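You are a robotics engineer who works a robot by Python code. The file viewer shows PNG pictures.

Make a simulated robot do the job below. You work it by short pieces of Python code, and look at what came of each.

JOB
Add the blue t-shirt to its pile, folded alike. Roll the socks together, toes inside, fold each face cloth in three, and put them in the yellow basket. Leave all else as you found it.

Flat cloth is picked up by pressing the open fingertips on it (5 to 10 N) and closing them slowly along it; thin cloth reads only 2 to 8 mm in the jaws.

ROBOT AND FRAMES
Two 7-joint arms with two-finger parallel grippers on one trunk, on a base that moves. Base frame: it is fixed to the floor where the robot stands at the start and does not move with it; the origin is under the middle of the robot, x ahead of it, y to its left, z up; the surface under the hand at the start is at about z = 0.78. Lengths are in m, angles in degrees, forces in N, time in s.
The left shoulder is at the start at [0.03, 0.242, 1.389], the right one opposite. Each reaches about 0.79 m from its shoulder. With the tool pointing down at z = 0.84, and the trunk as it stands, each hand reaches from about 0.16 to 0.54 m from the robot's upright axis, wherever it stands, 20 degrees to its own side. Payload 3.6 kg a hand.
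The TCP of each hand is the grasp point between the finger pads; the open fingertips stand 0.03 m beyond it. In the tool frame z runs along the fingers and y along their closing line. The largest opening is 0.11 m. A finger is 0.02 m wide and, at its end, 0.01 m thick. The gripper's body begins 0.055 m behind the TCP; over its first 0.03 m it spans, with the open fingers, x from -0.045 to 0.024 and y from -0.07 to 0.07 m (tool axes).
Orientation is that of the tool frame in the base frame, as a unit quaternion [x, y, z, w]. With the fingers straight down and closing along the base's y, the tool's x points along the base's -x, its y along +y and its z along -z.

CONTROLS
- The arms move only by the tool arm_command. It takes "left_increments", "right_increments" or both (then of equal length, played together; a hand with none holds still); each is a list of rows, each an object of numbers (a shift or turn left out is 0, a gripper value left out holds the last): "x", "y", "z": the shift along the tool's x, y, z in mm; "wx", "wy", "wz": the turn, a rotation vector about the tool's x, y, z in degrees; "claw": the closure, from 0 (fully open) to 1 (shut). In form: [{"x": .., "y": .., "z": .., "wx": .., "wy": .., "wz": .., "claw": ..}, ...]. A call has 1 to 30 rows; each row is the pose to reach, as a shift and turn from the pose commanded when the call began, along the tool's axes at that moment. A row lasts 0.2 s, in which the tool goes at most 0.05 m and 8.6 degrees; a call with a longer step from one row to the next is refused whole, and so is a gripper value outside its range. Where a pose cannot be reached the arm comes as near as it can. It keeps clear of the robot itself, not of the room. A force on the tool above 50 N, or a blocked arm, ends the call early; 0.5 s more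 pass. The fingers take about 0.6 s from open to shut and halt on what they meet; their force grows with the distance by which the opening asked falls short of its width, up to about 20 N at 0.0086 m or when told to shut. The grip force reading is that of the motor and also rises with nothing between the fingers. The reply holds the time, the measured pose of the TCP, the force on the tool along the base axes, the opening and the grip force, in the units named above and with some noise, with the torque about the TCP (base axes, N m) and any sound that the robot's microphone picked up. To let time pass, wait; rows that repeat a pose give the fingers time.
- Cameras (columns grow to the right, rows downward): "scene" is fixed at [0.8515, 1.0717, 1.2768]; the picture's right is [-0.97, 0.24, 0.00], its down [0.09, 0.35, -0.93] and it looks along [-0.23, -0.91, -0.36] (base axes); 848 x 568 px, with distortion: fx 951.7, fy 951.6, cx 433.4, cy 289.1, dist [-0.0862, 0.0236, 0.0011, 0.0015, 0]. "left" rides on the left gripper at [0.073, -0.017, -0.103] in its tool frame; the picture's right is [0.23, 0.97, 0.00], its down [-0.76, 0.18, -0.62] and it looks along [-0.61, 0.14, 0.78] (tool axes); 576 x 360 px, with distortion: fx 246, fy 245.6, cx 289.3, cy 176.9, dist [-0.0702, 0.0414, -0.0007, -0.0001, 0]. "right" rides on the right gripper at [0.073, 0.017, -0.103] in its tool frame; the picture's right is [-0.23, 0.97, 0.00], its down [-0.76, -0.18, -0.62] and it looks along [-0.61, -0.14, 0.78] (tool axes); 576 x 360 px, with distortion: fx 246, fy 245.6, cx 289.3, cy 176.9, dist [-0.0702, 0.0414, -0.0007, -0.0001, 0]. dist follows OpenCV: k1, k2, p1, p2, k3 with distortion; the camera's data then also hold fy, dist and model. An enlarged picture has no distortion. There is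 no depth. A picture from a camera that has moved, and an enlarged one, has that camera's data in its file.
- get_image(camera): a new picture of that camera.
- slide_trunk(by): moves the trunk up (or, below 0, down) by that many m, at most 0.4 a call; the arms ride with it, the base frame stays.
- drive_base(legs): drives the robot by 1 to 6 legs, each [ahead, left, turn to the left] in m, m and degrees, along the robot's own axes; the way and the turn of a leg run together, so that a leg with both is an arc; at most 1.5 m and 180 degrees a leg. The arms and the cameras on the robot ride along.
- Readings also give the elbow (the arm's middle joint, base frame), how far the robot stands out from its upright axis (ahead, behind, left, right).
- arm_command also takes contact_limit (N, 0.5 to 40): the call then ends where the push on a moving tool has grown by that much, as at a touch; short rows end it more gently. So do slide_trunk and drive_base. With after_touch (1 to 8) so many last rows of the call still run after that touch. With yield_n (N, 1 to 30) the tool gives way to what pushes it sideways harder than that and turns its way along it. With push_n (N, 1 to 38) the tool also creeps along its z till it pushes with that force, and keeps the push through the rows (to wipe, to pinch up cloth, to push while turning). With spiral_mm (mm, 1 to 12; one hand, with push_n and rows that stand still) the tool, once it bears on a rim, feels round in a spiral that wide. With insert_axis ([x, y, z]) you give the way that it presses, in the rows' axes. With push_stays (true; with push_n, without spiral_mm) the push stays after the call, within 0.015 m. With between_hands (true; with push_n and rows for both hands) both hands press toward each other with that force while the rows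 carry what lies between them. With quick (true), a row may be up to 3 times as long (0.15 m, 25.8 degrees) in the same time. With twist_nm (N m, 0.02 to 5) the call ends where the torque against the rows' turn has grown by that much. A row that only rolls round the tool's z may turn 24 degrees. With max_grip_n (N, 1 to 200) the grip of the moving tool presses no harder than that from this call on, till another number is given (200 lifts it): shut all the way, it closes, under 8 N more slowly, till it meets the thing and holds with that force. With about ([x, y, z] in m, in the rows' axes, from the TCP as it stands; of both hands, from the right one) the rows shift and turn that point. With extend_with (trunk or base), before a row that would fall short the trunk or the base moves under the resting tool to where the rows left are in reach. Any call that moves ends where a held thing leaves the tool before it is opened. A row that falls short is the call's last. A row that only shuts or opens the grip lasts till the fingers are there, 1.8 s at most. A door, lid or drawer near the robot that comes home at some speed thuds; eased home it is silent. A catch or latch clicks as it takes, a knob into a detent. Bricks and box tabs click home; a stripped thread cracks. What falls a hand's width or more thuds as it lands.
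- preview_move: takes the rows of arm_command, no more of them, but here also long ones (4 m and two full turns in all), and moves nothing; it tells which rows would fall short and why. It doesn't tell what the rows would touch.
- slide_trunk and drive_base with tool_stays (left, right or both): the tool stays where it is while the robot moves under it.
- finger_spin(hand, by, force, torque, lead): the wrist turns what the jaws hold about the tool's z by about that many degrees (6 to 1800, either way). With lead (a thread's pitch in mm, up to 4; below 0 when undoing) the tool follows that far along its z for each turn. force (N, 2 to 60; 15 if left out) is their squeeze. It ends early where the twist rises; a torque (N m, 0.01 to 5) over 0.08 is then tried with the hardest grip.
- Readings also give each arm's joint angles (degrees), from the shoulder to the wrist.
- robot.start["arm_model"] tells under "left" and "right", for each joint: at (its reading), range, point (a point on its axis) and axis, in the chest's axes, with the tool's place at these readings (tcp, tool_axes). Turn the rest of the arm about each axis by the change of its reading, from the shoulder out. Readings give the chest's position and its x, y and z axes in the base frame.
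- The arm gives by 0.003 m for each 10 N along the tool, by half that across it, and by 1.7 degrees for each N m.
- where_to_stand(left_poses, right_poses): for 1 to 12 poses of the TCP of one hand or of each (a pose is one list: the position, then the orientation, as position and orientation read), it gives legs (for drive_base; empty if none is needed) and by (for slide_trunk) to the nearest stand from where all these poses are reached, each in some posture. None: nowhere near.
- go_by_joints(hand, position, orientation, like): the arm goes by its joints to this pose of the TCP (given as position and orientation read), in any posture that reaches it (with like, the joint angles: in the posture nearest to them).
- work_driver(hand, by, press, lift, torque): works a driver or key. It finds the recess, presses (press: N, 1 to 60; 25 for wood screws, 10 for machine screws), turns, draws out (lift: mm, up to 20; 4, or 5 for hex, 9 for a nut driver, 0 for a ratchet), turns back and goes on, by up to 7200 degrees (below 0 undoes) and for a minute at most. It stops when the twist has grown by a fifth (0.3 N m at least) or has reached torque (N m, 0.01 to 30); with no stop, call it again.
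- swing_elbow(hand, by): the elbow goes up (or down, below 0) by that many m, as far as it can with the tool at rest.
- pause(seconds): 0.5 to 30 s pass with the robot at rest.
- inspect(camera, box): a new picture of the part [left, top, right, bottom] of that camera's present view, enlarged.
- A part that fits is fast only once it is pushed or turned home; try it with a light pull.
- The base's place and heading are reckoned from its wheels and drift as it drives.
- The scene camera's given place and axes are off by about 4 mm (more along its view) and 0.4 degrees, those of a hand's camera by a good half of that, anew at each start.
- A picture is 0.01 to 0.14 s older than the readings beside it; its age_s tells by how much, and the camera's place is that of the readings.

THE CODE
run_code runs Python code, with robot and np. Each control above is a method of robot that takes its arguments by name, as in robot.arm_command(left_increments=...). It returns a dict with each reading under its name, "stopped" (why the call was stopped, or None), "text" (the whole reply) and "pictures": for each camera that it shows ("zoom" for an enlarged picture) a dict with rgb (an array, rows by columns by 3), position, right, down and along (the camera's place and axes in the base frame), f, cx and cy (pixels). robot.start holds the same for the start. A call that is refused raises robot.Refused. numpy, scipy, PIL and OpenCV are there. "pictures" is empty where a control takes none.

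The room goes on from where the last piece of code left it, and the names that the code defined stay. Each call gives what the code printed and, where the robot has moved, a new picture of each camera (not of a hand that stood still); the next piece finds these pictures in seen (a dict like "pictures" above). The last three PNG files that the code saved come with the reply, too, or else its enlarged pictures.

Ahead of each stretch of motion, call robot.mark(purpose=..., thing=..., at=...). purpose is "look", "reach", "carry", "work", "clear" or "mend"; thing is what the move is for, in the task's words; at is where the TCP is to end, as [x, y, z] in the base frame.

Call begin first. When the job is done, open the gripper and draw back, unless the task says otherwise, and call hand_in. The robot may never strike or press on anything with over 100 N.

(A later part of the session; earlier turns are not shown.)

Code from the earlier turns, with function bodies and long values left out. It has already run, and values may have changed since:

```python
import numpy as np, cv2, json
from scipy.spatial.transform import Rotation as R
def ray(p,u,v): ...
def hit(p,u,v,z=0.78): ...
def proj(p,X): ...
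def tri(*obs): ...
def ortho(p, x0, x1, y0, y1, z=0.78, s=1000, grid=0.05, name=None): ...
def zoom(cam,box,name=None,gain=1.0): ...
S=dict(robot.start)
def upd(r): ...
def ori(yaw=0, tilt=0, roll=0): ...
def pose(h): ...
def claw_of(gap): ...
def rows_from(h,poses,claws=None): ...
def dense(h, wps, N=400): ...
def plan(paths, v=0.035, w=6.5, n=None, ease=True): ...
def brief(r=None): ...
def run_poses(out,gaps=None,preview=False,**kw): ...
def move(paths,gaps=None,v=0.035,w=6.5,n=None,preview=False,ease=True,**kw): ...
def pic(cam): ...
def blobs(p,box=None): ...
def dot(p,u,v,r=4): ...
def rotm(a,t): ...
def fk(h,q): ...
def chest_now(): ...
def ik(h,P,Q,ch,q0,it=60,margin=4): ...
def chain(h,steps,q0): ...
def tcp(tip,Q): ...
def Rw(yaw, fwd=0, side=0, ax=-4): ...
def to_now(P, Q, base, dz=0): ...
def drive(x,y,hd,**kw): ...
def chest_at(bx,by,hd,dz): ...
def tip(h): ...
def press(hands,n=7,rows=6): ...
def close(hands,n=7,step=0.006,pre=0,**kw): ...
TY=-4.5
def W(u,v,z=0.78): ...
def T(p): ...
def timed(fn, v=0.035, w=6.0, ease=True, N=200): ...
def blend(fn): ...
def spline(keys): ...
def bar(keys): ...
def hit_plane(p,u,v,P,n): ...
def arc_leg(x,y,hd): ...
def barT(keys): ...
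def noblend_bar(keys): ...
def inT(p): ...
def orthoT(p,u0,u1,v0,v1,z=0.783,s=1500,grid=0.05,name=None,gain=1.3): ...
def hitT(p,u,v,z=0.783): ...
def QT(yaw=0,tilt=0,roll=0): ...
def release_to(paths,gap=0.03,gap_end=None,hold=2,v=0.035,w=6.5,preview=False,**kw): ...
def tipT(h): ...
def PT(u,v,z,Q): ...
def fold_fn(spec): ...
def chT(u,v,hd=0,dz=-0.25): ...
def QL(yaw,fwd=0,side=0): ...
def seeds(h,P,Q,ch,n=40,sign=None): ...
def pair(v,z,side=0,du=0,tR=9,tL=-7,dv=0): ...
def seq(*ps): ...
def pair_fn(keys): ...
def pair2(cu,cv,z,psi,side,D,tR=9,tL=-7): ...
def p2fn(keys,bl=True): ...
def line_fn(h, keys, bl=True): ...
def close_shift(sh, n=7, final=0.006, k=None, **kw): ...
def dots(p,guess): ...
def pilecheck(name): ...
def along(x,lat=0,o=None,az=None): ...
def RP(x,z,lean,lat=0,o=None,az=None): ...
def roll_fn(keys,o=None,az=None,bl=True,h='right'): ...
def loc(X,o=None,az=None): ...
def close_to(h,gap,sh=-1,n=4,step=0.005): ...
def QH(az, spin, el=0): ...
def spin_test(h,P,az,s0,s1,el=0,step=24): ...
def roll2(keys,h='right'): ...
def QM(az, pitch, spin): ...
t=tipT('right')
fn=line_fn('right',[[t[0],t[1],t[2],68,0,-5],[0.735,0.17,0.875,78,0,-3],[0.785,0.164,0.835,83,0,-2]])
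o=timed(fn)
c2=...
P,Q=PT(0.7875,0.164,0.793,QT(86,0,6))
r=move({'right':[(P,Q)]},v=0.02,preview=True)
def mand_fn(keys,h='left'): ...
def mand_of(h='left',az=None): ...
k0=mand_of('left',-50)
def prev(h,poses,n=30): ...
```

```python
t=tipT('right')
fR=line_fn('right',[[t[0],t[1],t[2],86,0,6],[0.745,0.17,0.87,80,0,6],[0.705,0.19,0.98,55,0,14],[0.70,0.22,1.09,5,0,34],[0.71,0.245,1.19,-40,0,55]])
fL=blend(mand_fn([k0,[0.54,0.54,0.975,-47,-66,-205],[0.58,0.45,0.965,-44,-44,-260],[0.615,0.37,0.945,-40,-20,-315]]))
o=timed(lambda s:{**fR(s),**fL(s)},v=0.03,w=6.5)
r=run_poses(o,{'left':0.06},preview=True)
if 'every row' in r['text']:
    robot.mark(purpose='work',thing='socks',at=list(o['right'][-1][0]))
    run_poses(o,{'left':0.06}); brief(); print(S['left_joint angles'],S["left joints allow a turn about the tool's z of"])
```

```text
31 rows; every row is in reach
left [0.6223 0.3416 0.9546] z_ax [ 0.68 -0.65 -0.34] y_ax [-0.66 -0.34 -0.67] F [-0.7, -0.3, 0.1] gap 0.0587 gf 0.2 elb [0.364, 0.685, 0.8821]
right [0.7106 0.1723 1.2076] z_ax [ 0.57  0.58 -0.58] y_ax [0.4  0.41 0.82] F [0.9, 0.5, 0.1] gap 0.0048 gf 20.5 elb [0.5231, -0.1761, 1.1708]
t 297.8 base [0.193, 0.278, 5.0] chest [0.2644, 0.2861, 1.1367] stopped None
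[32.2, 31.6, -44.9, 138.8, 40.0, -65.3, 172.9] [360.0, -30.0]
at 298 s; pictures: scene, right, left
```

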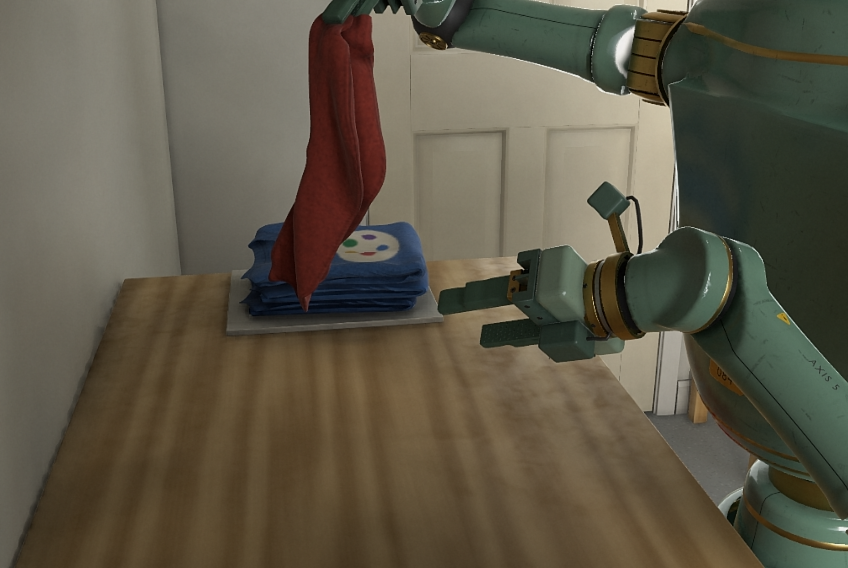

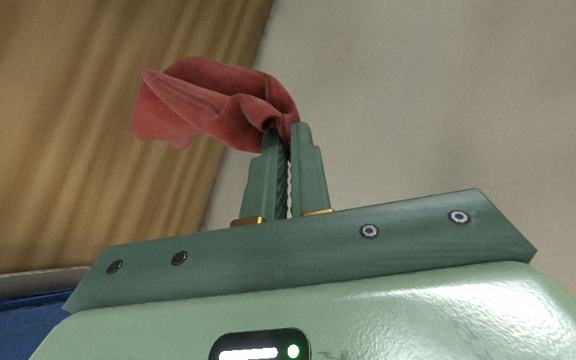

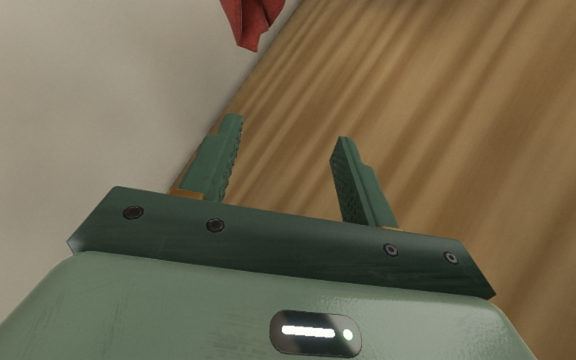

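```python
zs=zoom('scene',[150,0,630,322],'a.png',1.5)
zl=zoom('left',[200,0,300,62],'b.png',1.6)
zr=zoom('right',[110,40,310,165],'c.png',1.4)
```

```text
at 300 s; pictures: a.png, b.png, c.png
```

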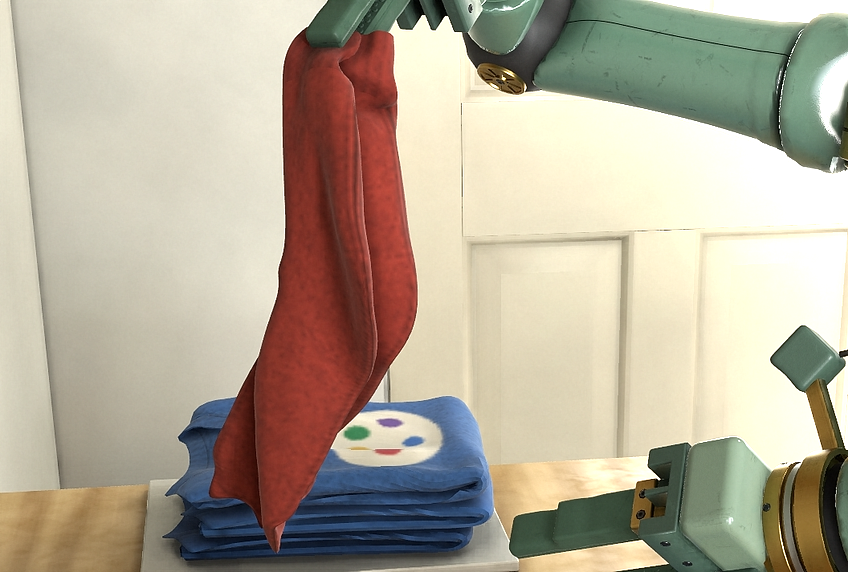

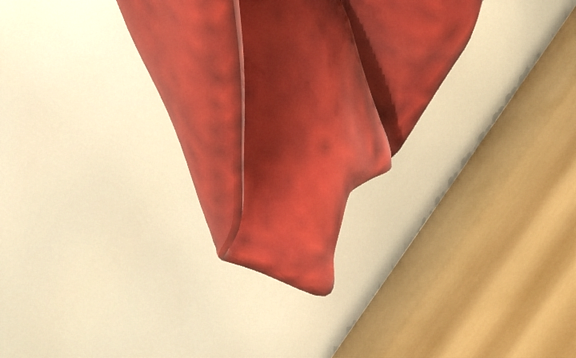

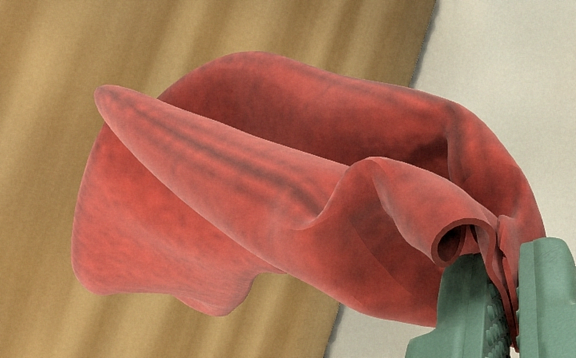

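```python
def t3(*o):
    X,e=tri(*o); print(T(X).round(3),np.round(e,4)); return T(X)
for a in [(277,553),(264,535),(211,494),(245,500)]:
    for b in [(328,294),(222,260),(390,170),(398,155)]:
        print(a,b,end=' '); t3((zs,*a),(zl,*b))
print('right')
for a,b in [((417,310),(98,92)),((376,360),(255,52)),((277,553),(75,265)),((211,494),(225,315)),((277,553),(85,290)),((211,494),(85,290))]:
    print(a,b,end=' '); t3((zs,*a),(zr,*b))
```

```text
(277, 553) (328, 294) [0.746 0.287 0.929] [0.0027 0.0027]
(277, 553) (222, 260) [0.747 0.3   0.942] [0.0039 0.0039]
(277, 553) (390, 170) [0.747 0.262 0.926] [0.0039 0.0039]
(277, 553) (398, 155) [0.747 0.259 0.926] [0.0046 0.0046]
(264, 535) (328, 294) [0.75  0.283 0.933] [0.0085 0.0085]
(264, 535) (222, 260) [0.753 0.296 0.945] [0.0018 0.0018]
(264, 535) (390, 170) [0.752 0.258 0.93 ] [0.002 0.002]
(264, 535) (398, 155) [0.752 0.254 0.929] [0.0013 0.0013]
(211, 494) (328, 294) [0.773 0.27  0.938] [0.0242 0.0242]
(211, 494) (222, 260) [0.776 0.283 0.95 ] [0.0166 0.0166]
(211, 494) (390, 170) [0.776 0.24  0.934] [0.0176 0.0176]
(211, 494) (398, 155) [0.776 0.236 0.933] [0.0169 0.0169]
(245, 500) (328, 294) [0.756 0.279 0.942] [0.0193 0.0193]
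(245, 500) (222, 260) [0.759 0.291 0.953] [0.0123 0.0123]
(245, 500) (390, 170) [0.758 0.252 0.938] [0.0131 0.0131]
(245, 500) (398, 155) [0.759 0.248 0.937] [0.0123 0.0123]
right
(417, 310) (98, 92) [0.667 0.27  1.062] [0.0026 0.0026]
(376, 360) (255, 52) [0.702 0.311 1.051] [0.0115 0.0115]
(277, 553) (75, 265) [0.742 0.226 0.906] [0.0029 0.0029]
(211, 494) (225, 315) [0.787 0.226 0.951] [0.0071 0.0071]
(277, 553) (85, 290) [0.746 0.217 0.904] [0.0015 0.0015]
(211, 494) (85, 290) [0.76  0.214 0.933] [0.0226 0.0226]
at 300 s; pictures: none, as the robot has not moved
```

```python
ch=chest_now(); qL=np.array(S['left_joint angles']); qR=np.array(S['right_joint angles'])
kL=mand_of('left'); kL[5]-=360; print(np.round(kL,3))
for dz in (0.08,0.12):
  for sp in (-300,-315,-345):
    f=blend(mand_fn([kL,[0.70,0.315,0.92+dz,-45,5,(sp-315)/2],[0.785,0.23,0.965+dz,-45,22,sp]]))
    A=[f(s)['left'] for s in np.linspace(0,1,11)[1:]]
    C=[PT(0.785-0.05*a,0.23+0.03*a,0.965+dz,QM(-45,22-35*min(1,3*a)+28*max(0,(a-0.4)/0.6),sp+(140-sp)*a)) for a in np.linspace(0,1,20)[1:]]
    print(dz,sp,prev('left',A+C))
    q=qL.copy()
    for P,Q in A: q,e,a,pts=ik('left',P,Q,ch,q)
    print('   ',q.round(0),round(e,3),round(a,1),'elb',T(pts[3]).round(2),'wr',T(pts[5]).round(2))
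  print(prev('right',[PT(0.71,0.245,1.19+dz,QT(-40,0,65))]))
```

```text
[   0.615    0.371    0.944  -39.556  -19.797 -314.749]
0.08 -300 left hand would fall short: row 18, 19, 20, 21, 22, 23 (row 18: the arm would meet the robot's body; short by 0.001 m and 132.0 degrees; another posture of the arm reaches the last pose; with extend_with the robot looks for a place from which the rows are in reach)
    [ 50.  -0. -51.  83.  17.   5. 131.] 0.0 0.0 elb [0.43 0.56 0.9 ] wr [0.64 0.37 0.96]
0.08 -315 left hand would fall short: row 18, 19, 20, 21, 22, 23 (row 18: the arm would meet the robot's body; short by 0.001 m and 141.0 degrees; another posture of the arm reaches the last pose; with extend_with the robot looks for a place from which the rows are in reach)
    [ 50.   0. -52.  83.  25.   6. 139.] 0.0 0.0 elb [0.43 0.56 0.9 ] wr [0.64 0.37 0.96]
0.08 -345 left hand would fall short: row 19, 20, 21, 22, 23, 24 (row 19: the arm would meet the robot's body; short by 0.001 m and 131.0 degrees; another posture of the arm reaches the last pose; with extend_with the robot looks for a place from which the rows are in reach)
    [ 51.   1. -53.  83.  41.   7. 154.] 0.0 0.0 elb [0.43 0.57 0.91] wr [0.64 0.37 0.96]
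every row is in reach
0.12 -300 left hand would fall short: row 18, 19, 20, 21, 22, 23 (row 18: joint 2, 7 at its end (1 is at the shoulder); short by 0.001 m and 137.0 degrees; another posture of the arm reaches the last pose; with extend_with the robot looks for a place from which the rows are in reach)
    [ 52.  -1. -49.  87.  19.  -2. 134.] 0.0 0.0 elb [0.44 0.56 0.91] wr [0.64 0.37 1.  ]
0.12 -315 left hand would fall short: row 18, 19, 20, 21, 22, 23 (row 18: joint 2, 7 at its end (1 is at the shoulder); short by 0.001 m and 145.0 degrees; another posture of the arm reaches the last pose; with extend_with the robot looks for a place from which the rows are in reach)
    [ 52.  -1. -49.  87.  26.  -2. 141.] 0.0 0.0 elb [0.44 0.56 0.91] wr [0.64 0.37 1.  ]
0.12 -345 left hand would fall short: row 19, 20, 21, 22, 23, 24 (row 19: the arm would meet the robot's body; short by 0.001 m and 137.0 degrees; another posture of the arm reaches the last pose; with extend_with the robot looks for a place from which the rows are in reach)
    [ 51.  -2. -48.  87.  44.  -3. 153.] 0.0 0.0 elb [0.44 0.55 0.91] wr [0.64 0.37 1.  ]
every row is in reach
at 300 s; pictures: scene
```

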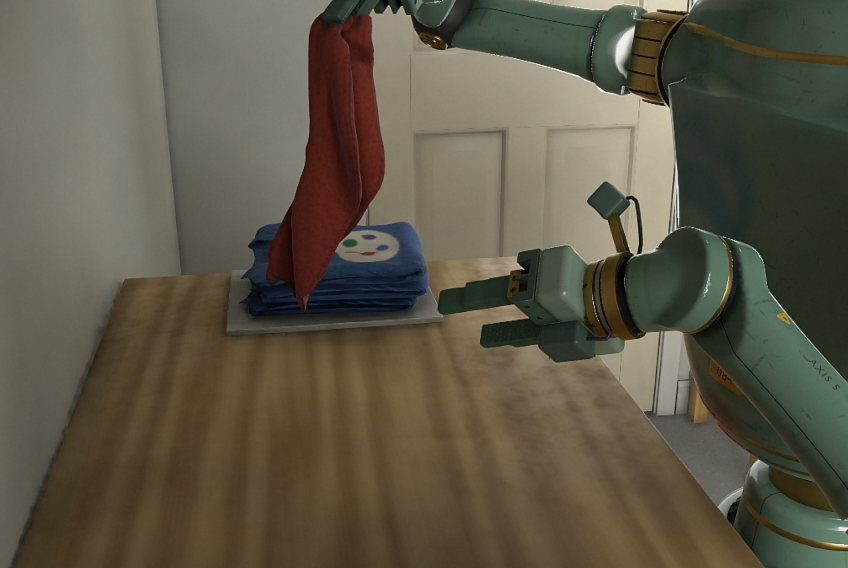

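```python
for az,(uu,vv) in ((-20,(0.74,0.26)),(-25,(0.76,0.26)),(-10,(0.74,0.28)),(-30,(0.72,0.22))):
  for sp in (-315,-330):
    dz=0.08; d=np.array([np.cos(np.radians(az)),np.sin(np.radians(az))])
    f=blend(mand_fn([kL,[uu-0.10*d[0],vv-0.10*d[1],0.92+dz,az,8,(sp-315)/2],[uu,vv,0.965+dz,az,22,sp]]))
    A=[f(s)['left'] for s in np.linspace(0,1,8)[1:]]
    C=[PT(uu-0.02*a,vv,0.965+dz-0.05*min(1,3*a),QM(az,22-32*min(1,4*a)+22*max(0,(a-0.4)/0.6),sp+(140-sp)*a)) for a in np.linspace(0,1,24)[1:]]
    print(az,sp,prev('left',A+C))
    q=qL.copy()
    for P,Q in A: q,e,a,pts=ik('left',P,Q,ch,q)
    print('   ',q.round(0),round(e,3),round(a,1),'elb',T(pts[3]).round(2),'wr',T(pts[5]).round(2))
```

```text
-20 -315 left hand would fall short: row 5, 6, 7, 8, 17, 18, 19, 20, 21, 22, 23, 24, 25 (row 5: the arm would meet the robot's body; short by 0.016 m and 3.0 degrees; another posture of the arm reaches the last pose; with extend_with the robot looks for a place from which the rows are in reach)
    [ 21. -19. -36. 100. -40.  -9. 168.] 0.0 0.0 elb [0.31 0.44 0.85] wr [0.55 0.33 0.96]
-20 -330 left hand would fall short: row 4, 5, 6, 7, 8, 17, 18, 19, 20, 21, 22, 23, 24, 25, 26 (row 4: the arm would meet the robot's body; short by 0.012 m and 3.0 degrees; another posture of the arm reaches the last pose; with extend_with the robot looks for a place from which the rows are in reach)
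    [ 20. -19. -35. 101. -27.  -8. 168.] 0.001 0.8 elb [0.31 0.44 0.85] wr [0.55 0.33 0.96]
-25 -315 left hand would fall short: row 7, 17, 18, 19, 20, 21, 22, 23, 24, 25 (row 7: the arm would meet the robot's body; short by 0.034 m and 3.0 degrees; another posture of the arm reaches the last pose; with extend_with the robot looks for a place from which the rows are in reach)
    [ 28. -14. -36.  96. -25.  -7. 160.] 0.0 0.0 elb [0.34 0.47 0.85] wr [0.58 0.35 0.96]
-25 -330 left hand would fall short: row 6, 7, 8, 17, 18, 19, 20, 21, 22, 23, 24, 25 (row 6: the arm would meet the robot's body; short by 0.021 m and 3.0 degrees; another posture of the arm reaches the last pose; with extend_with the robot looks for a place from which the rows are in reach)
    [ 27. -15. -35.  96. -14.  -7. 164.] 0.0 0.0 elb [0.34 0.47 0.85] wr [0.58 0.35 0.96]
-10 -315 left hand would fall short: row 2, 3, 4, 5, 6, 7, 8, 17, 18, 19, 20, 21, 22, 23, 24, 25, 26 (row 2: the arm would meet the robot's body; short by 0.007 m and 3.0 degrees; another posture of the arm reaches the last pose; with extend_with the robot looks for a place from which the rows are in reach)
    [ 18. -19. -36. 104. -44. -15. 168.] 0.007 4.7 elb [0.3  0.44 0.85] wr [0.54 0.34 0.97]
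-10 -330 left hand would fall short: row 2, 3, 4, 5, 6, 7, 8, 9, 17, 18, 19, 20, 21, 22, 23, 24, 25, 26 (row 2: the arm would meet the robot's body; short by 0.008 m and 3.0 degrees; another posture of the arm reaches the last pose; with extend_with the robot looks for a place from which the rows are in reach)
    [ 18. -19. -34. 104. -30. -12. 168.] 0.01 6.3 elb [0.29 0.44 0.85] wr [0.54 0.34 0.97]
-30 -315 left hand would fall short: row 6, 7, 17, 18, 19, 20, 21, 22, 23, 24, 25 (row 6: the arm would meet the robot's body; short by 0.01 m and 1.0 degrees; another posture of the arm reaches the last pose; with extend_with the robot looks for a place from which the rows are in reach)
    [ 24. -14. -42. 100. -23.  -9. 159.] 0.0 0.0 elb [0.32 0.47 0.85] wr [0.54 0.32 0.96]
-30 -330 left hand would fall short: row 6, 7, 8, 17, 18, 19, 20, 21, 22, 23, 24, 25 (row 6: the arm would meet the robot's body; short by 0.032 m and 4.0 degrees; another posture of the arm reaches the last pose; with extend_with the robot looks for a place from which the rows are in reach)
    [ 23. -15. -41. 100. -13.  -8. 163.] 0.0 0.0 elb [0.32 0.46 0.85] wr [0.54 0.32 0.96]
at 300 s; pictures: scene
```

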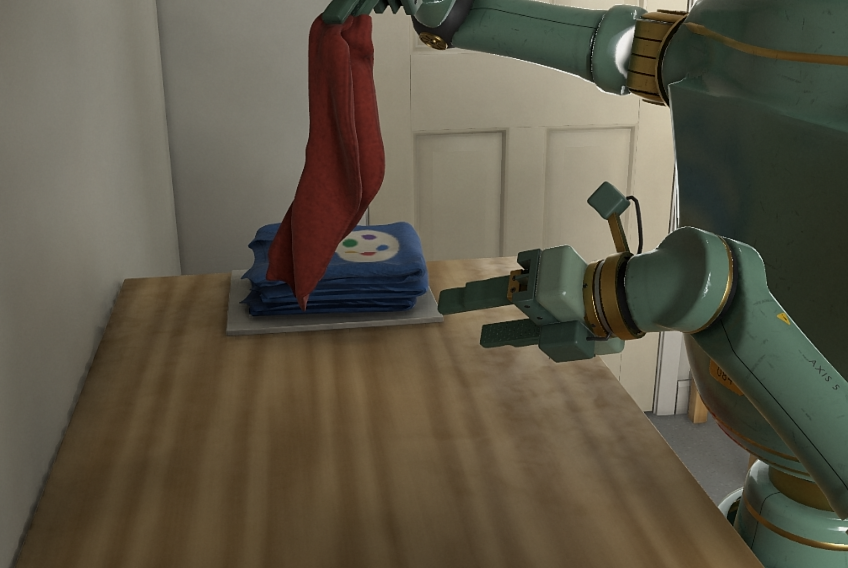

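```python
def fkT(h,q,ch=None):
    c,Rc=ch or chest_now(); p,Rm,pts,axs=fk(h,np.array(q,float)); return c+Rc@p,R.from_matrix(Rc@Rm),pts@Rc.T+c
def desc(P,Q):
    zt=R.from_euler('z',-TY,degrees=True).apply(Q.apply([0,0,1])); a=np.degrees(np.arctan2(zt[1],zt[0])); pc=np.degrees(np.arcsin(zt[2]))
    return np.r_[T(P+0.03*Q.apply([0,0,1])).round(3),round(a),round(pc),round((QM(a,pc,0).inv()*Q).as_rotvec(degrees=True)[2])]
np.set_printoptions(suppress=True,linewidth=160)
print(desc(*fkT('left',qL)[:2]))
for (uu,vv,zz_) in ((0.745,0.245,1.045),(0.72,0.25,1.045)):
 for az in (-45,-52):
  for sp in (-330,-360):
    d=np.array([np.cos(np.radians(az)),np.sin(np.radians(az))])
    f=blend(mand_fn([kL,[uu-0.09*d[0],vv-0.09*d[1],zz_-0.03,az,10,sp+8],[uu,vv,zz_,az,15,sp]]))
    A=[f(s)['left'] for s in np.linspace(0,1,15)[1:]]
    q=qL.copy()
    for P,Q in A: q,e,a,pts=ik('left',P,Q,ch,q)
    print(uu,az,sp,prev('left',A)[:90],'|',q.round(0),round(e,3),round(a,1),'elb',T(pts[3]).round(2))
```

```text
[  0.615   0.371   0.945 -40.    -20.     45.   ]
0.745 -45 -330 every row is in reach | [ 43.   3. -47. 100.  31. -15. 154.] 0.0 0.0 elb [0.4  0.58 0.88]
0.745 -45 -360 every row is in reach | [ 39.  -1. -41. 100.  48. -19. 164.] 0.0 0.0 elb [0.38 0.55 0.87]
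0.745 -52 -330 every row is in reach | [ 52.  11. -55.  97.  49.  -6. 146.] 0.0 0.0 elb [0.43 0.62 0.91]
0.745 -52 -360 every row is in reach | [ 49.   8. -50.  97.  67. -11. 155.] 0.0 0.0 elb [0.42 0.6  0.9 ]
0.72 -45 -330 every row is in reach | [ 39.   4. -46. 106.  29. -18. 156.] 0.0 0.0 elb [0.38 0.58 0.86]
0.72 -45 -360 every row is in reach | [ 34.  -1. -40. 106.  45. -22. 166.] 0.0 0.0 elb [0.36 0.55 0.85]
0.72 -52 -330 every row is in reach | [ 47.  11. -52. 103.  45. -11. 148.] 0.0 0.0 elb [0.4  0.62 0.89]
0.72 -52 -360 every row is in reach | [ 43.   7. -47. 103.  62. -16. 160.] 0.0 0.0 elb [0.39 0.6  0.88]
at 300 s; pictures: scene
```

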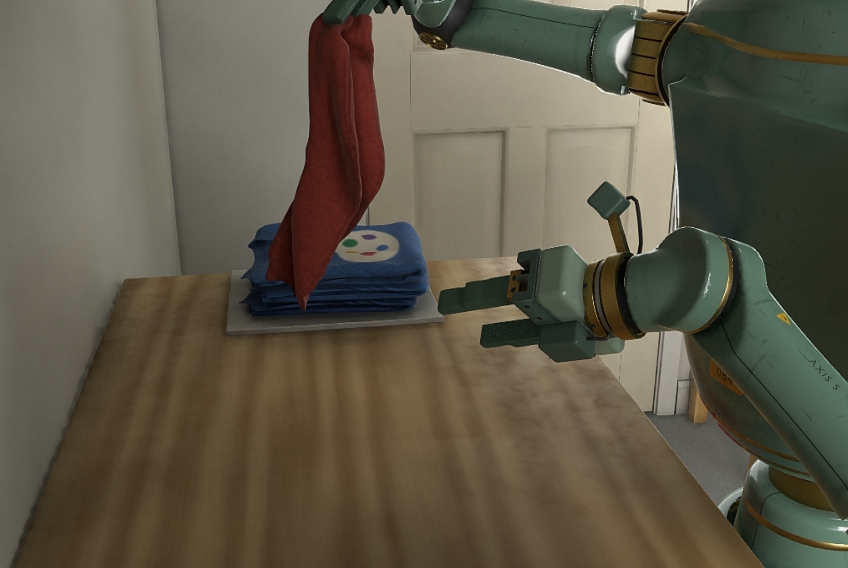

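```python
t=tipT('right')
uu,vv,zz_,az=0.745,0.245,1.06,-52; d=np.array([np.cos(np.radians(az)),np.sin(np.radians(az))])
fR=line_fn('right',[[t[0],t[1],t[2],-40,0,55],[0.673,0.273,1.285,-50,0,68]])
fL=blend(mand_fn([kL,[uu-0.115*d[0],vv-0.115*d[1],zz_-0.035,az,12,-355]]))
o=timed(lambda s:{**fR(s),**fL(s)},v=0.015,w=5)
r=run_poses(o,{'left':0.075},preview=True)
if 'every row' in r['text']:
    robot.mark(purpose='reach',thing='socks',at=list(o['left'][-1][0]))
    run_poses(o,{'left':0.075}); brief(); print(S['left_joint angles'],S["left joints allow a turn about the tool's z of"])
```

```text
13 rows; every row is in reach
left [0.6827 0.3053 1.0182] z_ax [ 0.54 -0.82  0.21] y_ax [-0.82 -0.56 -0.09] F [-0.5, -0.5, -0.2] gap 0.0736 gf 0.2 elb [0.3701, 0.6141, 0.8529]
right [0.6709 0.2026 1.2957] z_ax [ 0.75  0.54 -0.38] y_ax [0.31 0.22 0.92] F [1.4, 0.6, 0.4] gap 0.0048 gf 20.4 elb [0.53, -0.152, 1.2251]
t 303.1 base [0.193, 0.278, 5.0] chest [0.2644, 0.2858, 1.1373] stopped None
[29.3, 16.8, -33.5, 117.5, 79.8, -29.1, 144.4] [360.0, -30.0]
at 303 s; pictures: scene, right, left
```

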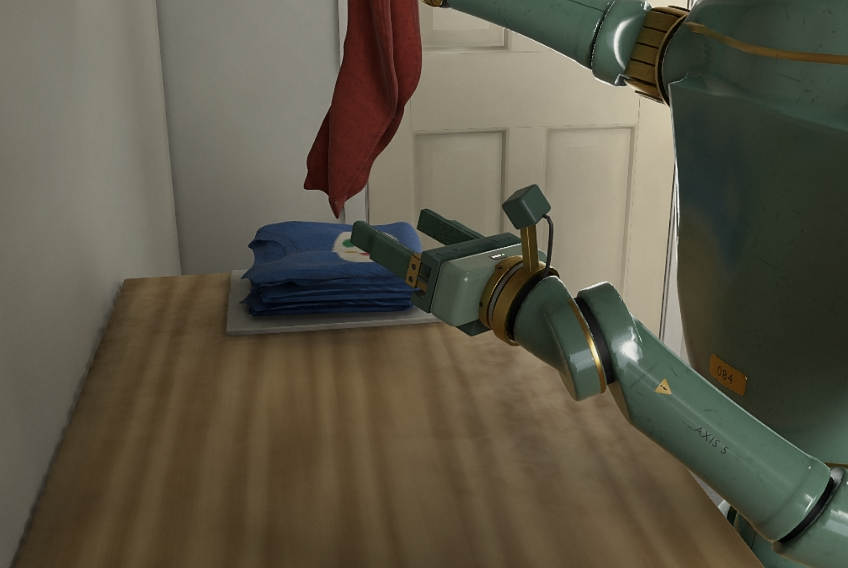

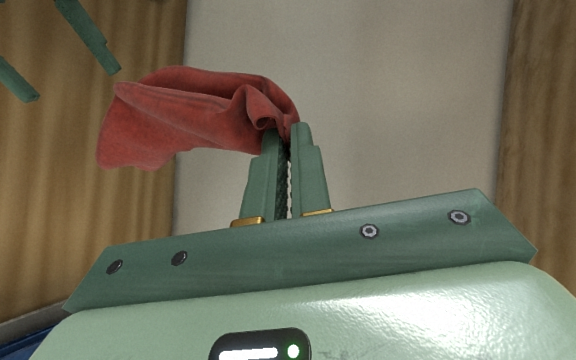

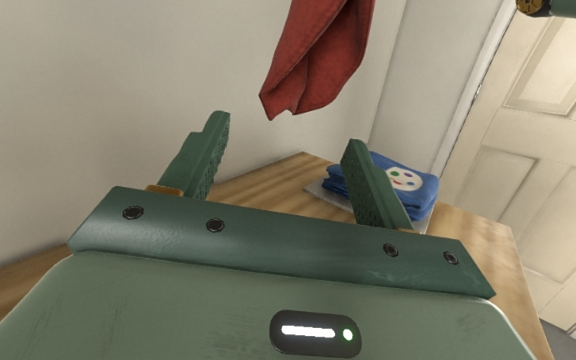

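```python
zs=zoom('scene',[200,20,530,241],'a.png',1.5)
zl=zoom('left',[200,0,410,131],'b.png',1.6)
zr=zoom('right',[20,30,260,180],'c.png',1.4)
```

```text
at 304 s; pictures: a.png, b.png, c.png
```

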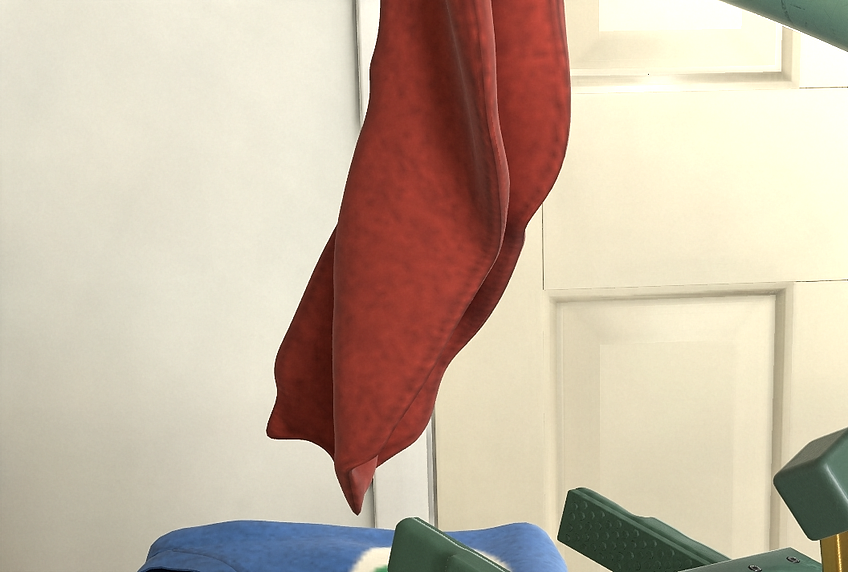

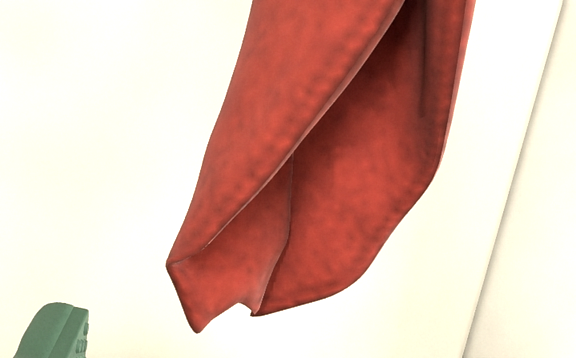

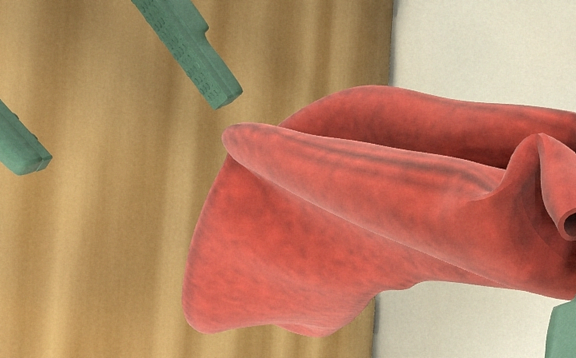

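```python
pts={}
pts['n1']=t3((zs,337,471),(zl,168,264))
pts['n2']=t3((zs,358,514),(zl,197,332))
pts['f_sole']=t3((zs,420,437),(zl,360,280))
t3((zs,420,437),(zr,190,325)); t3((zl,360,280),(zr,190,325))
t3((zs,268,434),(zr,325,337)); t3((zs,268,434),(zr,275,325)); t3((zs,268,434),(zl,253,315))
t3((zs,445,368),(zl,436,178)); t3((zs,524,232),(zl,436,178))
t3((zs,566,150),(zr,225,135)); t3((zs,500,250),(zr,360,87))
print(tipT('left'))
P,Q=pose('left')
for k,v in pts.items(): print(k,Q.inv().apply(W(*v)-P).round(3))
```

```text
[0.72  0.314 1.044] [0.0033 0.0033]
[0.712 0.308 1.026] [0.0033 0.0033]
[0.686 0.262 1.043] [0.002 0.002]
[0.686 0.244 1.041] [0.0028 0.0028]
[0.693 0.243 1.037] [0.0019 0.0019]
[0.746 0.24  1.047] [0.0065 0.0065]
[0.736 0.244 1.04 ] [0.0058 0.0058]
[0.741 0.234 1.027] [0.0134 0.0134]
[0.674 0.254 1.07 ] [0.0019 0.0019]
[0.655 0.273 1.096] [0.0264 0.0264]
[0.638 0.305 1.156] [0.0019 0.0019]
[0.679 0.345 1.138] [0.0163 0.0163]
[0.6746 0.3347 1.0244]
n1 [ 0.008 -0.024  0.077]
n2 [-0.009 -0.012  0.074]
f_sole [0.008 0.035 0.097]
at 304 s; pictures: none, as the robot has not moved
```

```python
t=tipT('right'); kL=mand_of('left'); kL[5]-=360
fR=line_fn('right',[[t[0],t[1],t[2],-50,0,68],[0.69,0.275,1.285,-78,0,70]])
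tg=np.array([0.745,0.239]); 
fL=blend(mand_fn([kL,[tg[0]-0.075*d[0],tg[1]-0.075*d[1],1.042,az,15,-358]]))
o=timed(lambda s:{**fR(s),**fL(s)},v=0.012,w=3.5)
r=run_poses(o,{'left':0.10},preview=True)
if 'every row' in r['text']:
    robot.mark(purpose='reach',thing='socks',at=list(o['left'][-1][0]))
    run_poses(o,{'left':0.10}); brief(); print(S['left_joint angles'],S["left joints allow a turn about the tool's z of"])
    zs=zoom('scene',[200,20,530,241],'a.png',1.5)
    zl=zoom('left',[160,0,430,169],'b.png',1.3)
    zr=zoom('right',[20,30,260,180],'c.png',1.4)
```

```text
11 rows; right hand would fall short: row 4, 5, 6, 7, 8, 9, 10, 11 (row 4: joint 1, 7 at its end (1 is at the shoulder); short by 0.003 m and 5.0 degrees; another posture of the arm reaches the last pose; with extend_with the robot looks for a place from which the rows are in reach)
at 304 s; pictures: scene
```

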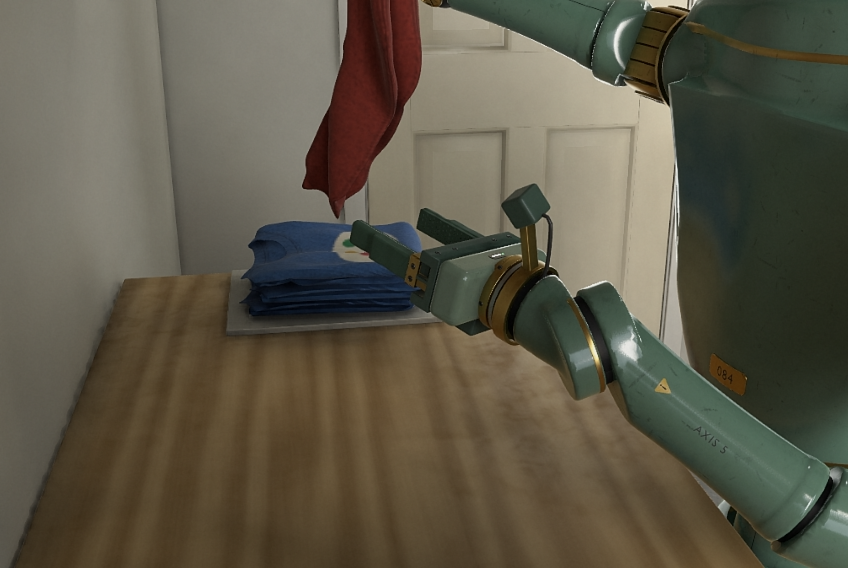

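```python
print(S['right_joint angles'])
for (u_,v_) in ((0.69,0.275),(0.70,0.23),(0.72,0.20)):
    for yw,ln in ((-70,85),(-78,90),(-70,100),(-65,70)):
        fR=line_fn('right',[[t[0],t[1],t[2],-50,0,68],[u_,v_,1.285,yw,0,ln]])
        A=[fR(s)['right'] for s in np.linspace(0,1,7)[1:]]
        print(u_,v_,yw,ln,prev('right',A)[:130])
```

```text
[121.8, 49.3, -59.8, 125.6, 102.1, -89.6, 169.9]
0.69 0.275 -70 85 right hand would fall short: row 2, 3, 4, 5, 6 (row 2: joint 7 at its end (1 is at the shoulder); short by 0.003 m and 6.0 degrees
0.69 0.275 -78 90 right hand would fall short: row 2, 3, 4, 5, 6 (row 2: joint 7 at its end (1 is at the shoulder); short by 0.004 m and 9.0 degrees
0.69 0.275 -70 100 right hand would fall short: row 1, 2, 3, 4, 5, 6 (row 1: joint 7 at its end (1 is at the shoulder); short by 0.001 m and 3.0 degr
0.69 0.275 -65 70 right hand would fall short: row 3, 4, 5, 6 (row 3: joint 7 at its end (1 is at the shoulder); short by 0.003 m and 4.0 degrees; a
0.7 0.23 -70 85 right hand would fall short: row 2, 3, 4, 5, 6 (row 2: joint 7 at its end (1 is at the shoulder); short by 0.007 m and 5.0 degrees
0.7 0.23 -78 90 right hand would fall short: row 2, 3, 4, 5, 6 (row 2: joint 7 at its end (1 is at the shoulder); short by 0.008 m and 8.0 degrees
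0.7 0.23 -70 100 right hand would fall short: row 2, 3, 4, 5, 6 (row 2: joint 7 at its end (1 is at the shoulder); short by 0.009 m and 9.0 degrees
0.7 0.23 -65 70 right hand would fall short: row 3, 4, 5, 6 (row 3: joint 7 at its end (1 is at the shoulder); short by 0.004 m and 2.0 degrees; a
0.72 0.2 -70 85 right hand would fall short: row 2, 3, 4, 5, 6 (row 2: joint 7 at its end (1 is at the shoulder); short by 0.011 m and 4.0 degrees
0.72 0.2 -78 90 right hand would fall short: row 1, 2, 3, 4, 5, 6 (row 1: joint 7 at its end (1 is at the shoulder); short by 0.004 m and 2.0 degr
0.72 0.2 -70 100 right hand would fall short: row 1, 2, 3, 4, 5, 6 (row 1: joint 7 at its end (1 is at the shoulder); short by 0.003 m and 2.0 degr
0.72 0.2 -65 70 every row is in reach
at 304 s; pictures: scene
```

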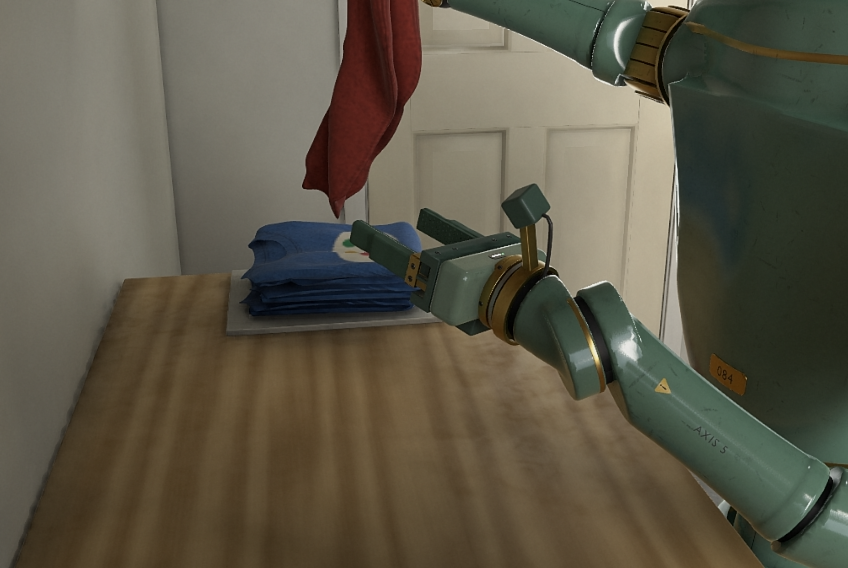

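```python
for tl in (-20,20):
    for yw,ln in ((-72,68),(-72,55)):
        fR=line_fn('right',[[t[0],t[1],t[2],-50,0,68],[0.695,0.26,1.285,yw,tl,ln]])
        A=[fR(s)['right'] for s in np.linspace(0,1,7)[1:]]
        Q=QT(yw,tl,ln); xx=R.from_euler('z',-TY,degrees=True).apply(Q.apply([-1,0,0]))
        print(tl,yw,ln,xx.round(2),prev('right',A)[:130])
```

```text
-20 -72 68 [ 0.29 -0.89 -0.34] right hand would fall short: row 2, 3, 4, 5, 6 (row 2: joint 1, 7 at its end (1 is at the shoulder); short by 0.002 m and 4.0 degr
-20 -72 55 [ 0.29 -0.89 -0.34] right hand would fall short: row 3, 4, 5, 6 (row 3: joint 1, 7 at its end (1 is at the shoulder); short by 0.001 m and 3.0 degrees
20 -72 68 [ 0.29 -0.89  0.34] right hand would fall short: row 3, 4, 5, 6 (row 3: joint 1, 7 at its end (1 is at the shoulder); short by 0.002 m and 5.0 degrees
20 -72 55 [ 0.29 -0.89  0.34] right hand would fall short: row 5, 6 (row 5: joint 1, 7 at its end (1 is at the shoulder); short by 0.002 m and 6.0 degrees; anot
at 304 s; pictures: scene
```

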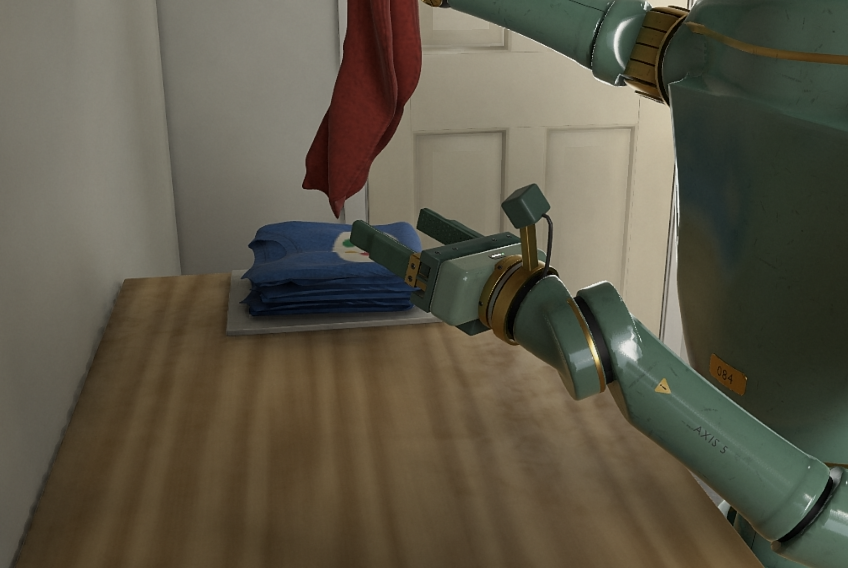

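```python
az=-44; d=np.array([np.cos(np.radians(az)),np.sin(np.radians(az))]); nn=np.array([-d[1],d[0]])
for (u_,v_,yw,ln) in ((0.70,0.24,-66,55),(0.70,0.225,-66,55),(0.705,0.215,-66,58)):
    fR=line_fn('right',[[t[0],t[1],t[2],-50,0,68],[u_,v_,1.285,yw,3,ln]])
    A=[fR(s)['right'] for s in np.linspace(0,1,7)[1:]]
    tg=np.array([u_,v_])+0.06*d+0.022*nn
    fL=blend(mand_fn([kL,[tg[0]-0.075*d[0],tg[1]-0.075*d[1],1.042,az,15,-355],[tg[0],tg[1],1.062,az,15,-355]]))
    B=[fL(s)['left'] for s in np.linspace(0,1,11)[1:]]
    q=np.array(S['left_joint angles'])
    for P,Q in B: q,e,a,pts_=ik('left',P,Q,chest_now(),q)
    print(u_,v_,prev('right',A)[:100],'|',prev('left',B)[:100],q.round(0),T(pts_[3]).round(2))
```

```text
0.7 0.24 every row is in reach | every row is in reach [ 36. -14. -34.  95.  52. -27. 146.] [0.38 0.48 0.87]
0.7 0.225 every row is in reach | every row is in reach [ 36. -16. -35.  93.  50. -26. 146.] [0.38 0.47 0.88]
0.705 0.215 every row is in reach | every row is in reach [ 37. -17. -35.  91.  50. -24. 145.] [0.38 0.47 0.88]
at 304 s; pictures: scene
```

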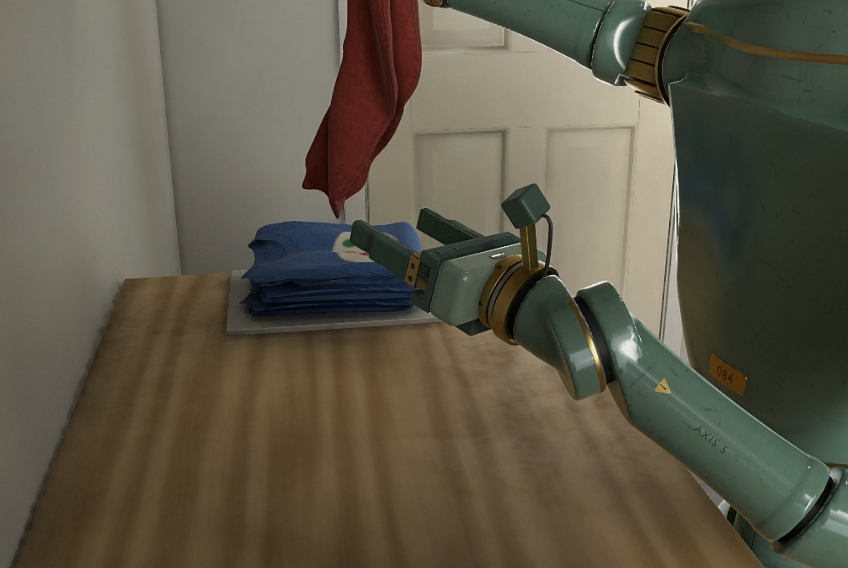

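```python
u_,v_=0.70,0.24
fR=line_fn('right',[[t[0],t[1],t[2],-50,0,68],[u_,v_,1.285,-66,3,55]])
tg=np.array([u_,v_])+0.06*d+0.022*nn
fL=blend(mand_fn([kL,[tg[0]-0.07*d[0],tg[1]-0.07*d[1],1.042,az,15,-357]]))
o=timed(lambda s:{**fR(s),**fL(s)},v=0.012,w=3.5)
r=run_poses(o,{'left':0.10},preview=True)
if 'every row' in r['text']:
    robot.mark(purpose='reach',thing='socks',at=list(o['left'][-1][0]))
    run_poses(o,{'left':0.10}); brief(); print(S['left_joint angles'],S["left joints allow a turn about the tool's z of"])
    zs=zoom('scene',[200,20,530,241],'a.png',1.5)
    zl=zoom('left',[160,0,430,169],'b.png',1.3)
    zr=zoom('right',[20,30,260,180],'c.png',1.4)
```

```text
9 rows; every row is in reach
left [0.7071 0.2277 1.0346] z_ax [ 0.64 -0.72  0.26] y_ax [-0.74 -0.67 -0.05] F [-0.5, -0.3, -0.2] gap 0.0996 gf 0.0 elb [0.3671, 0.4899, 0.8421]
right [0.6927 0.1757 1.3021] z_ax [ 0.79  0.24 -0.56] y_ax [0.52 0.22 0.82] F [1.2, 0.6, 0.2] gap 0.0048 gf 19.2 elb [0.449, -0.1362, 1.3441]
t 306.7 base [0.193, 0.278, 5.0] chest [0.2642, 0.2856, 1.1375] stopped None
[26.1, -5.9, -33.2, 110.1, 54.3, -30.6, 150.2] [360.0, -10.0]
at 307 s; pictures: scene, right, left, a.png, b.png, c.png
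```

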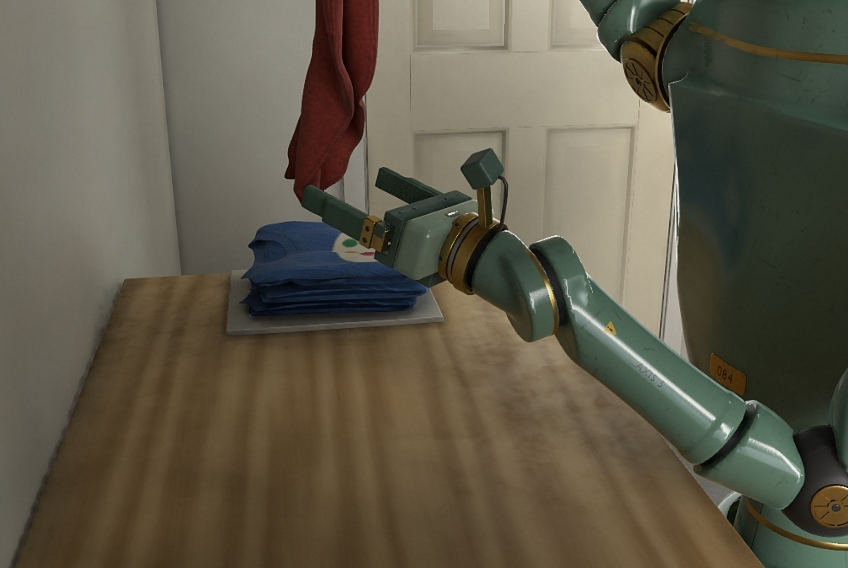

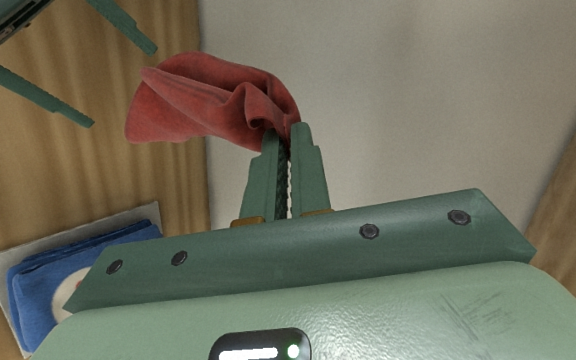

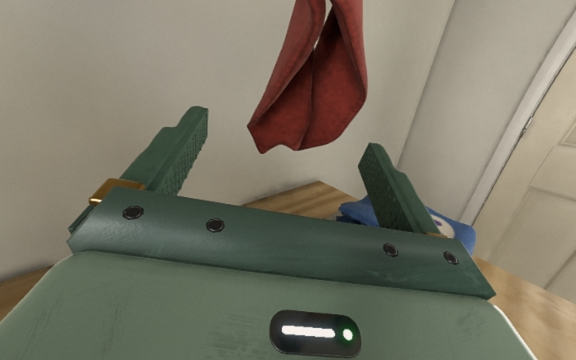

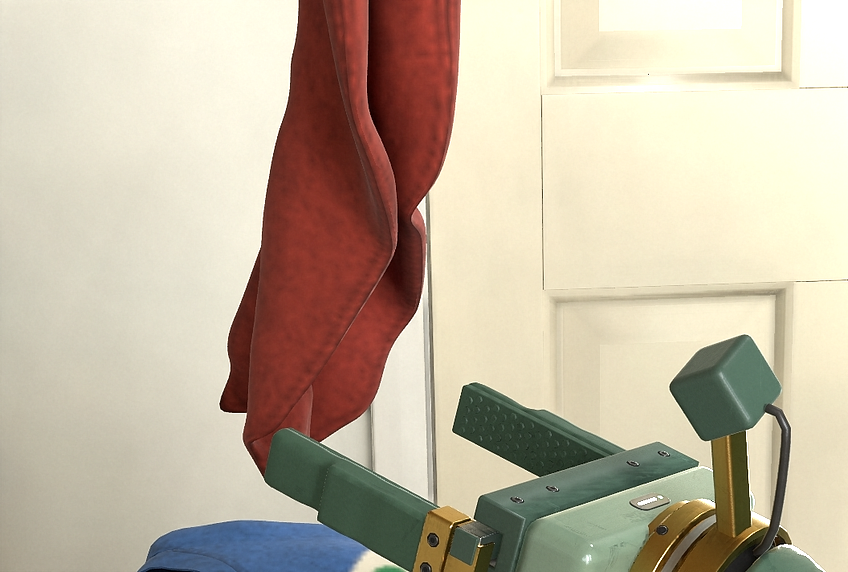

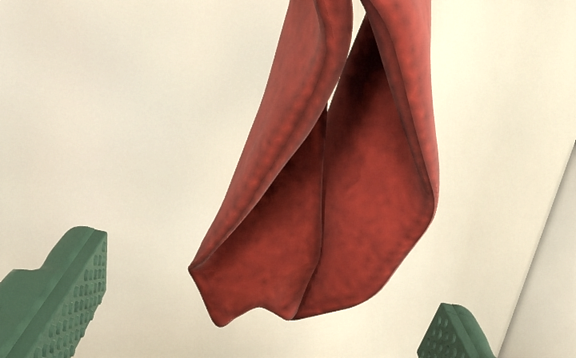

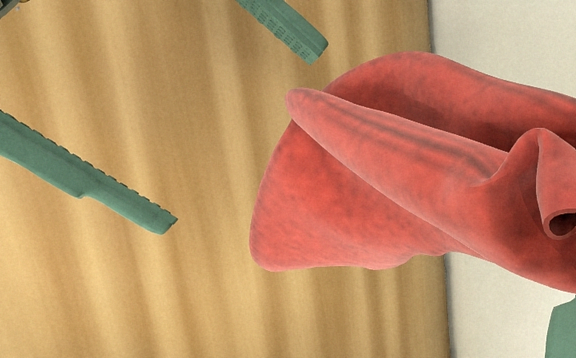

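```python
P,Q=pose('left')
def tl(*o):
    X,e=tri(*o); print(T(X).round(3),np.round(e[0],4),'tool',Q.inv().apply(X-P).round(3))
tl((zs,244,442),(zl,190,270))
tl((zs,268,480),(zl,220,325))
tl((zs,372,400),(zl,375,297))
tl((zs,372,400),(zr,255,260)); tl((zl,375,297),(zr,255,260))
tl((zs,222,408),(zr,385,268)); tl((zs,222,408),(zl,295,319))
tl((zs,312,430),(zl,292,319))
tl((zs,418,310),(zl,436,212))
```

```text
[0.75  0.261 1.042] 0.0036 tool [-0.01  -0.028  0.06 ]
[0.741 0.252 1.024] 0.004 tool [-0.026 -0.014  0.055]
[0.7   0.22  1.045] 0.0041 tool [-0.002  0.036  0.053]
[0.699 0.2   1.044] 0.0007 tool [-0.005  0.051  0.066]
[0.707 0.2   1.035] 0.0042 tool [-0.016  0.047  0.07 ]
[0.762 0.187 1.044] 0.0066 tool [-0.021  0.018  0.119]
[0.755 0.192 1.026] 0.0148 tool [-0.036  0.02   0.105]
[0.723 0.234 1.034] 0.0075 tool [-0.015  0.011  0.057]
[0.683 0.224 1.078] 0.0063 tool [0.035 0.043 0.047]
at 307 s; pictures: none, as the robot has not moved
```

```python
P,Q=pose('left')
P1=P+Q.apply([0.008,0.009,0.0])+Q.apply([0,0,0.025]); P2=P+Q.apply([0.009,0.009,0.075])
out=plan({'left':[(P1,Q),(P2,Q)]},v=0.016)
k=len(out['left']); G=[0.10]*k
cl=[0.085,0.065,0.048,0.034,0.022,0.012,0.0,0.0,0.0]
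out['left']+= [(P2,Q)]*len(cl); G+=cl
r=run_poses(out,{'left':G},preview=True)
if 'every row' in r['text']:
    robot.mark(purpose='reach',thing='socks',at=list(P2))
    run_poses(out,{'left':G}); brief(); print(S['left_joint angles'],S["left joints allow a turn about the tool's z of"])
    zs=zoom('scene',[180,20,510,241],'a.png',1.5)
    zl=zoom('left',[160,50,430,219],'b.png',1.3)
```

```text
16 rows; every row is in reach
left [0.747  0.1697 1.0625] z_ax [ 0.64 -0.72  0.25] y_ax [-0.74 -0.67 -0.05] F [-0.7, -0.2, -0.1] gap 0.004 gf 20.0 elb [0.416, 0.45, 0.874]
right [0.6926 0.1759 1.3021] z_ax [ 0.79  0.24 -0.56] y_ax [0.52 0.22 0.82] F [1.1, 0.7, 0.5] gap 0.0048 gf 19.8 elb [0.449, -0.1362, 1.3441]
t 311.6 base [0.193, 0.278, 5.0] chest [0.2641, 0.2857, 1.1377] stopped None
[36.3, -14.2, -35.6, 96.6, 45.9, -27.1, 155.5] [360.0, 0.0]
at 313 s; pictures: scene, left, a.png, b.png
```

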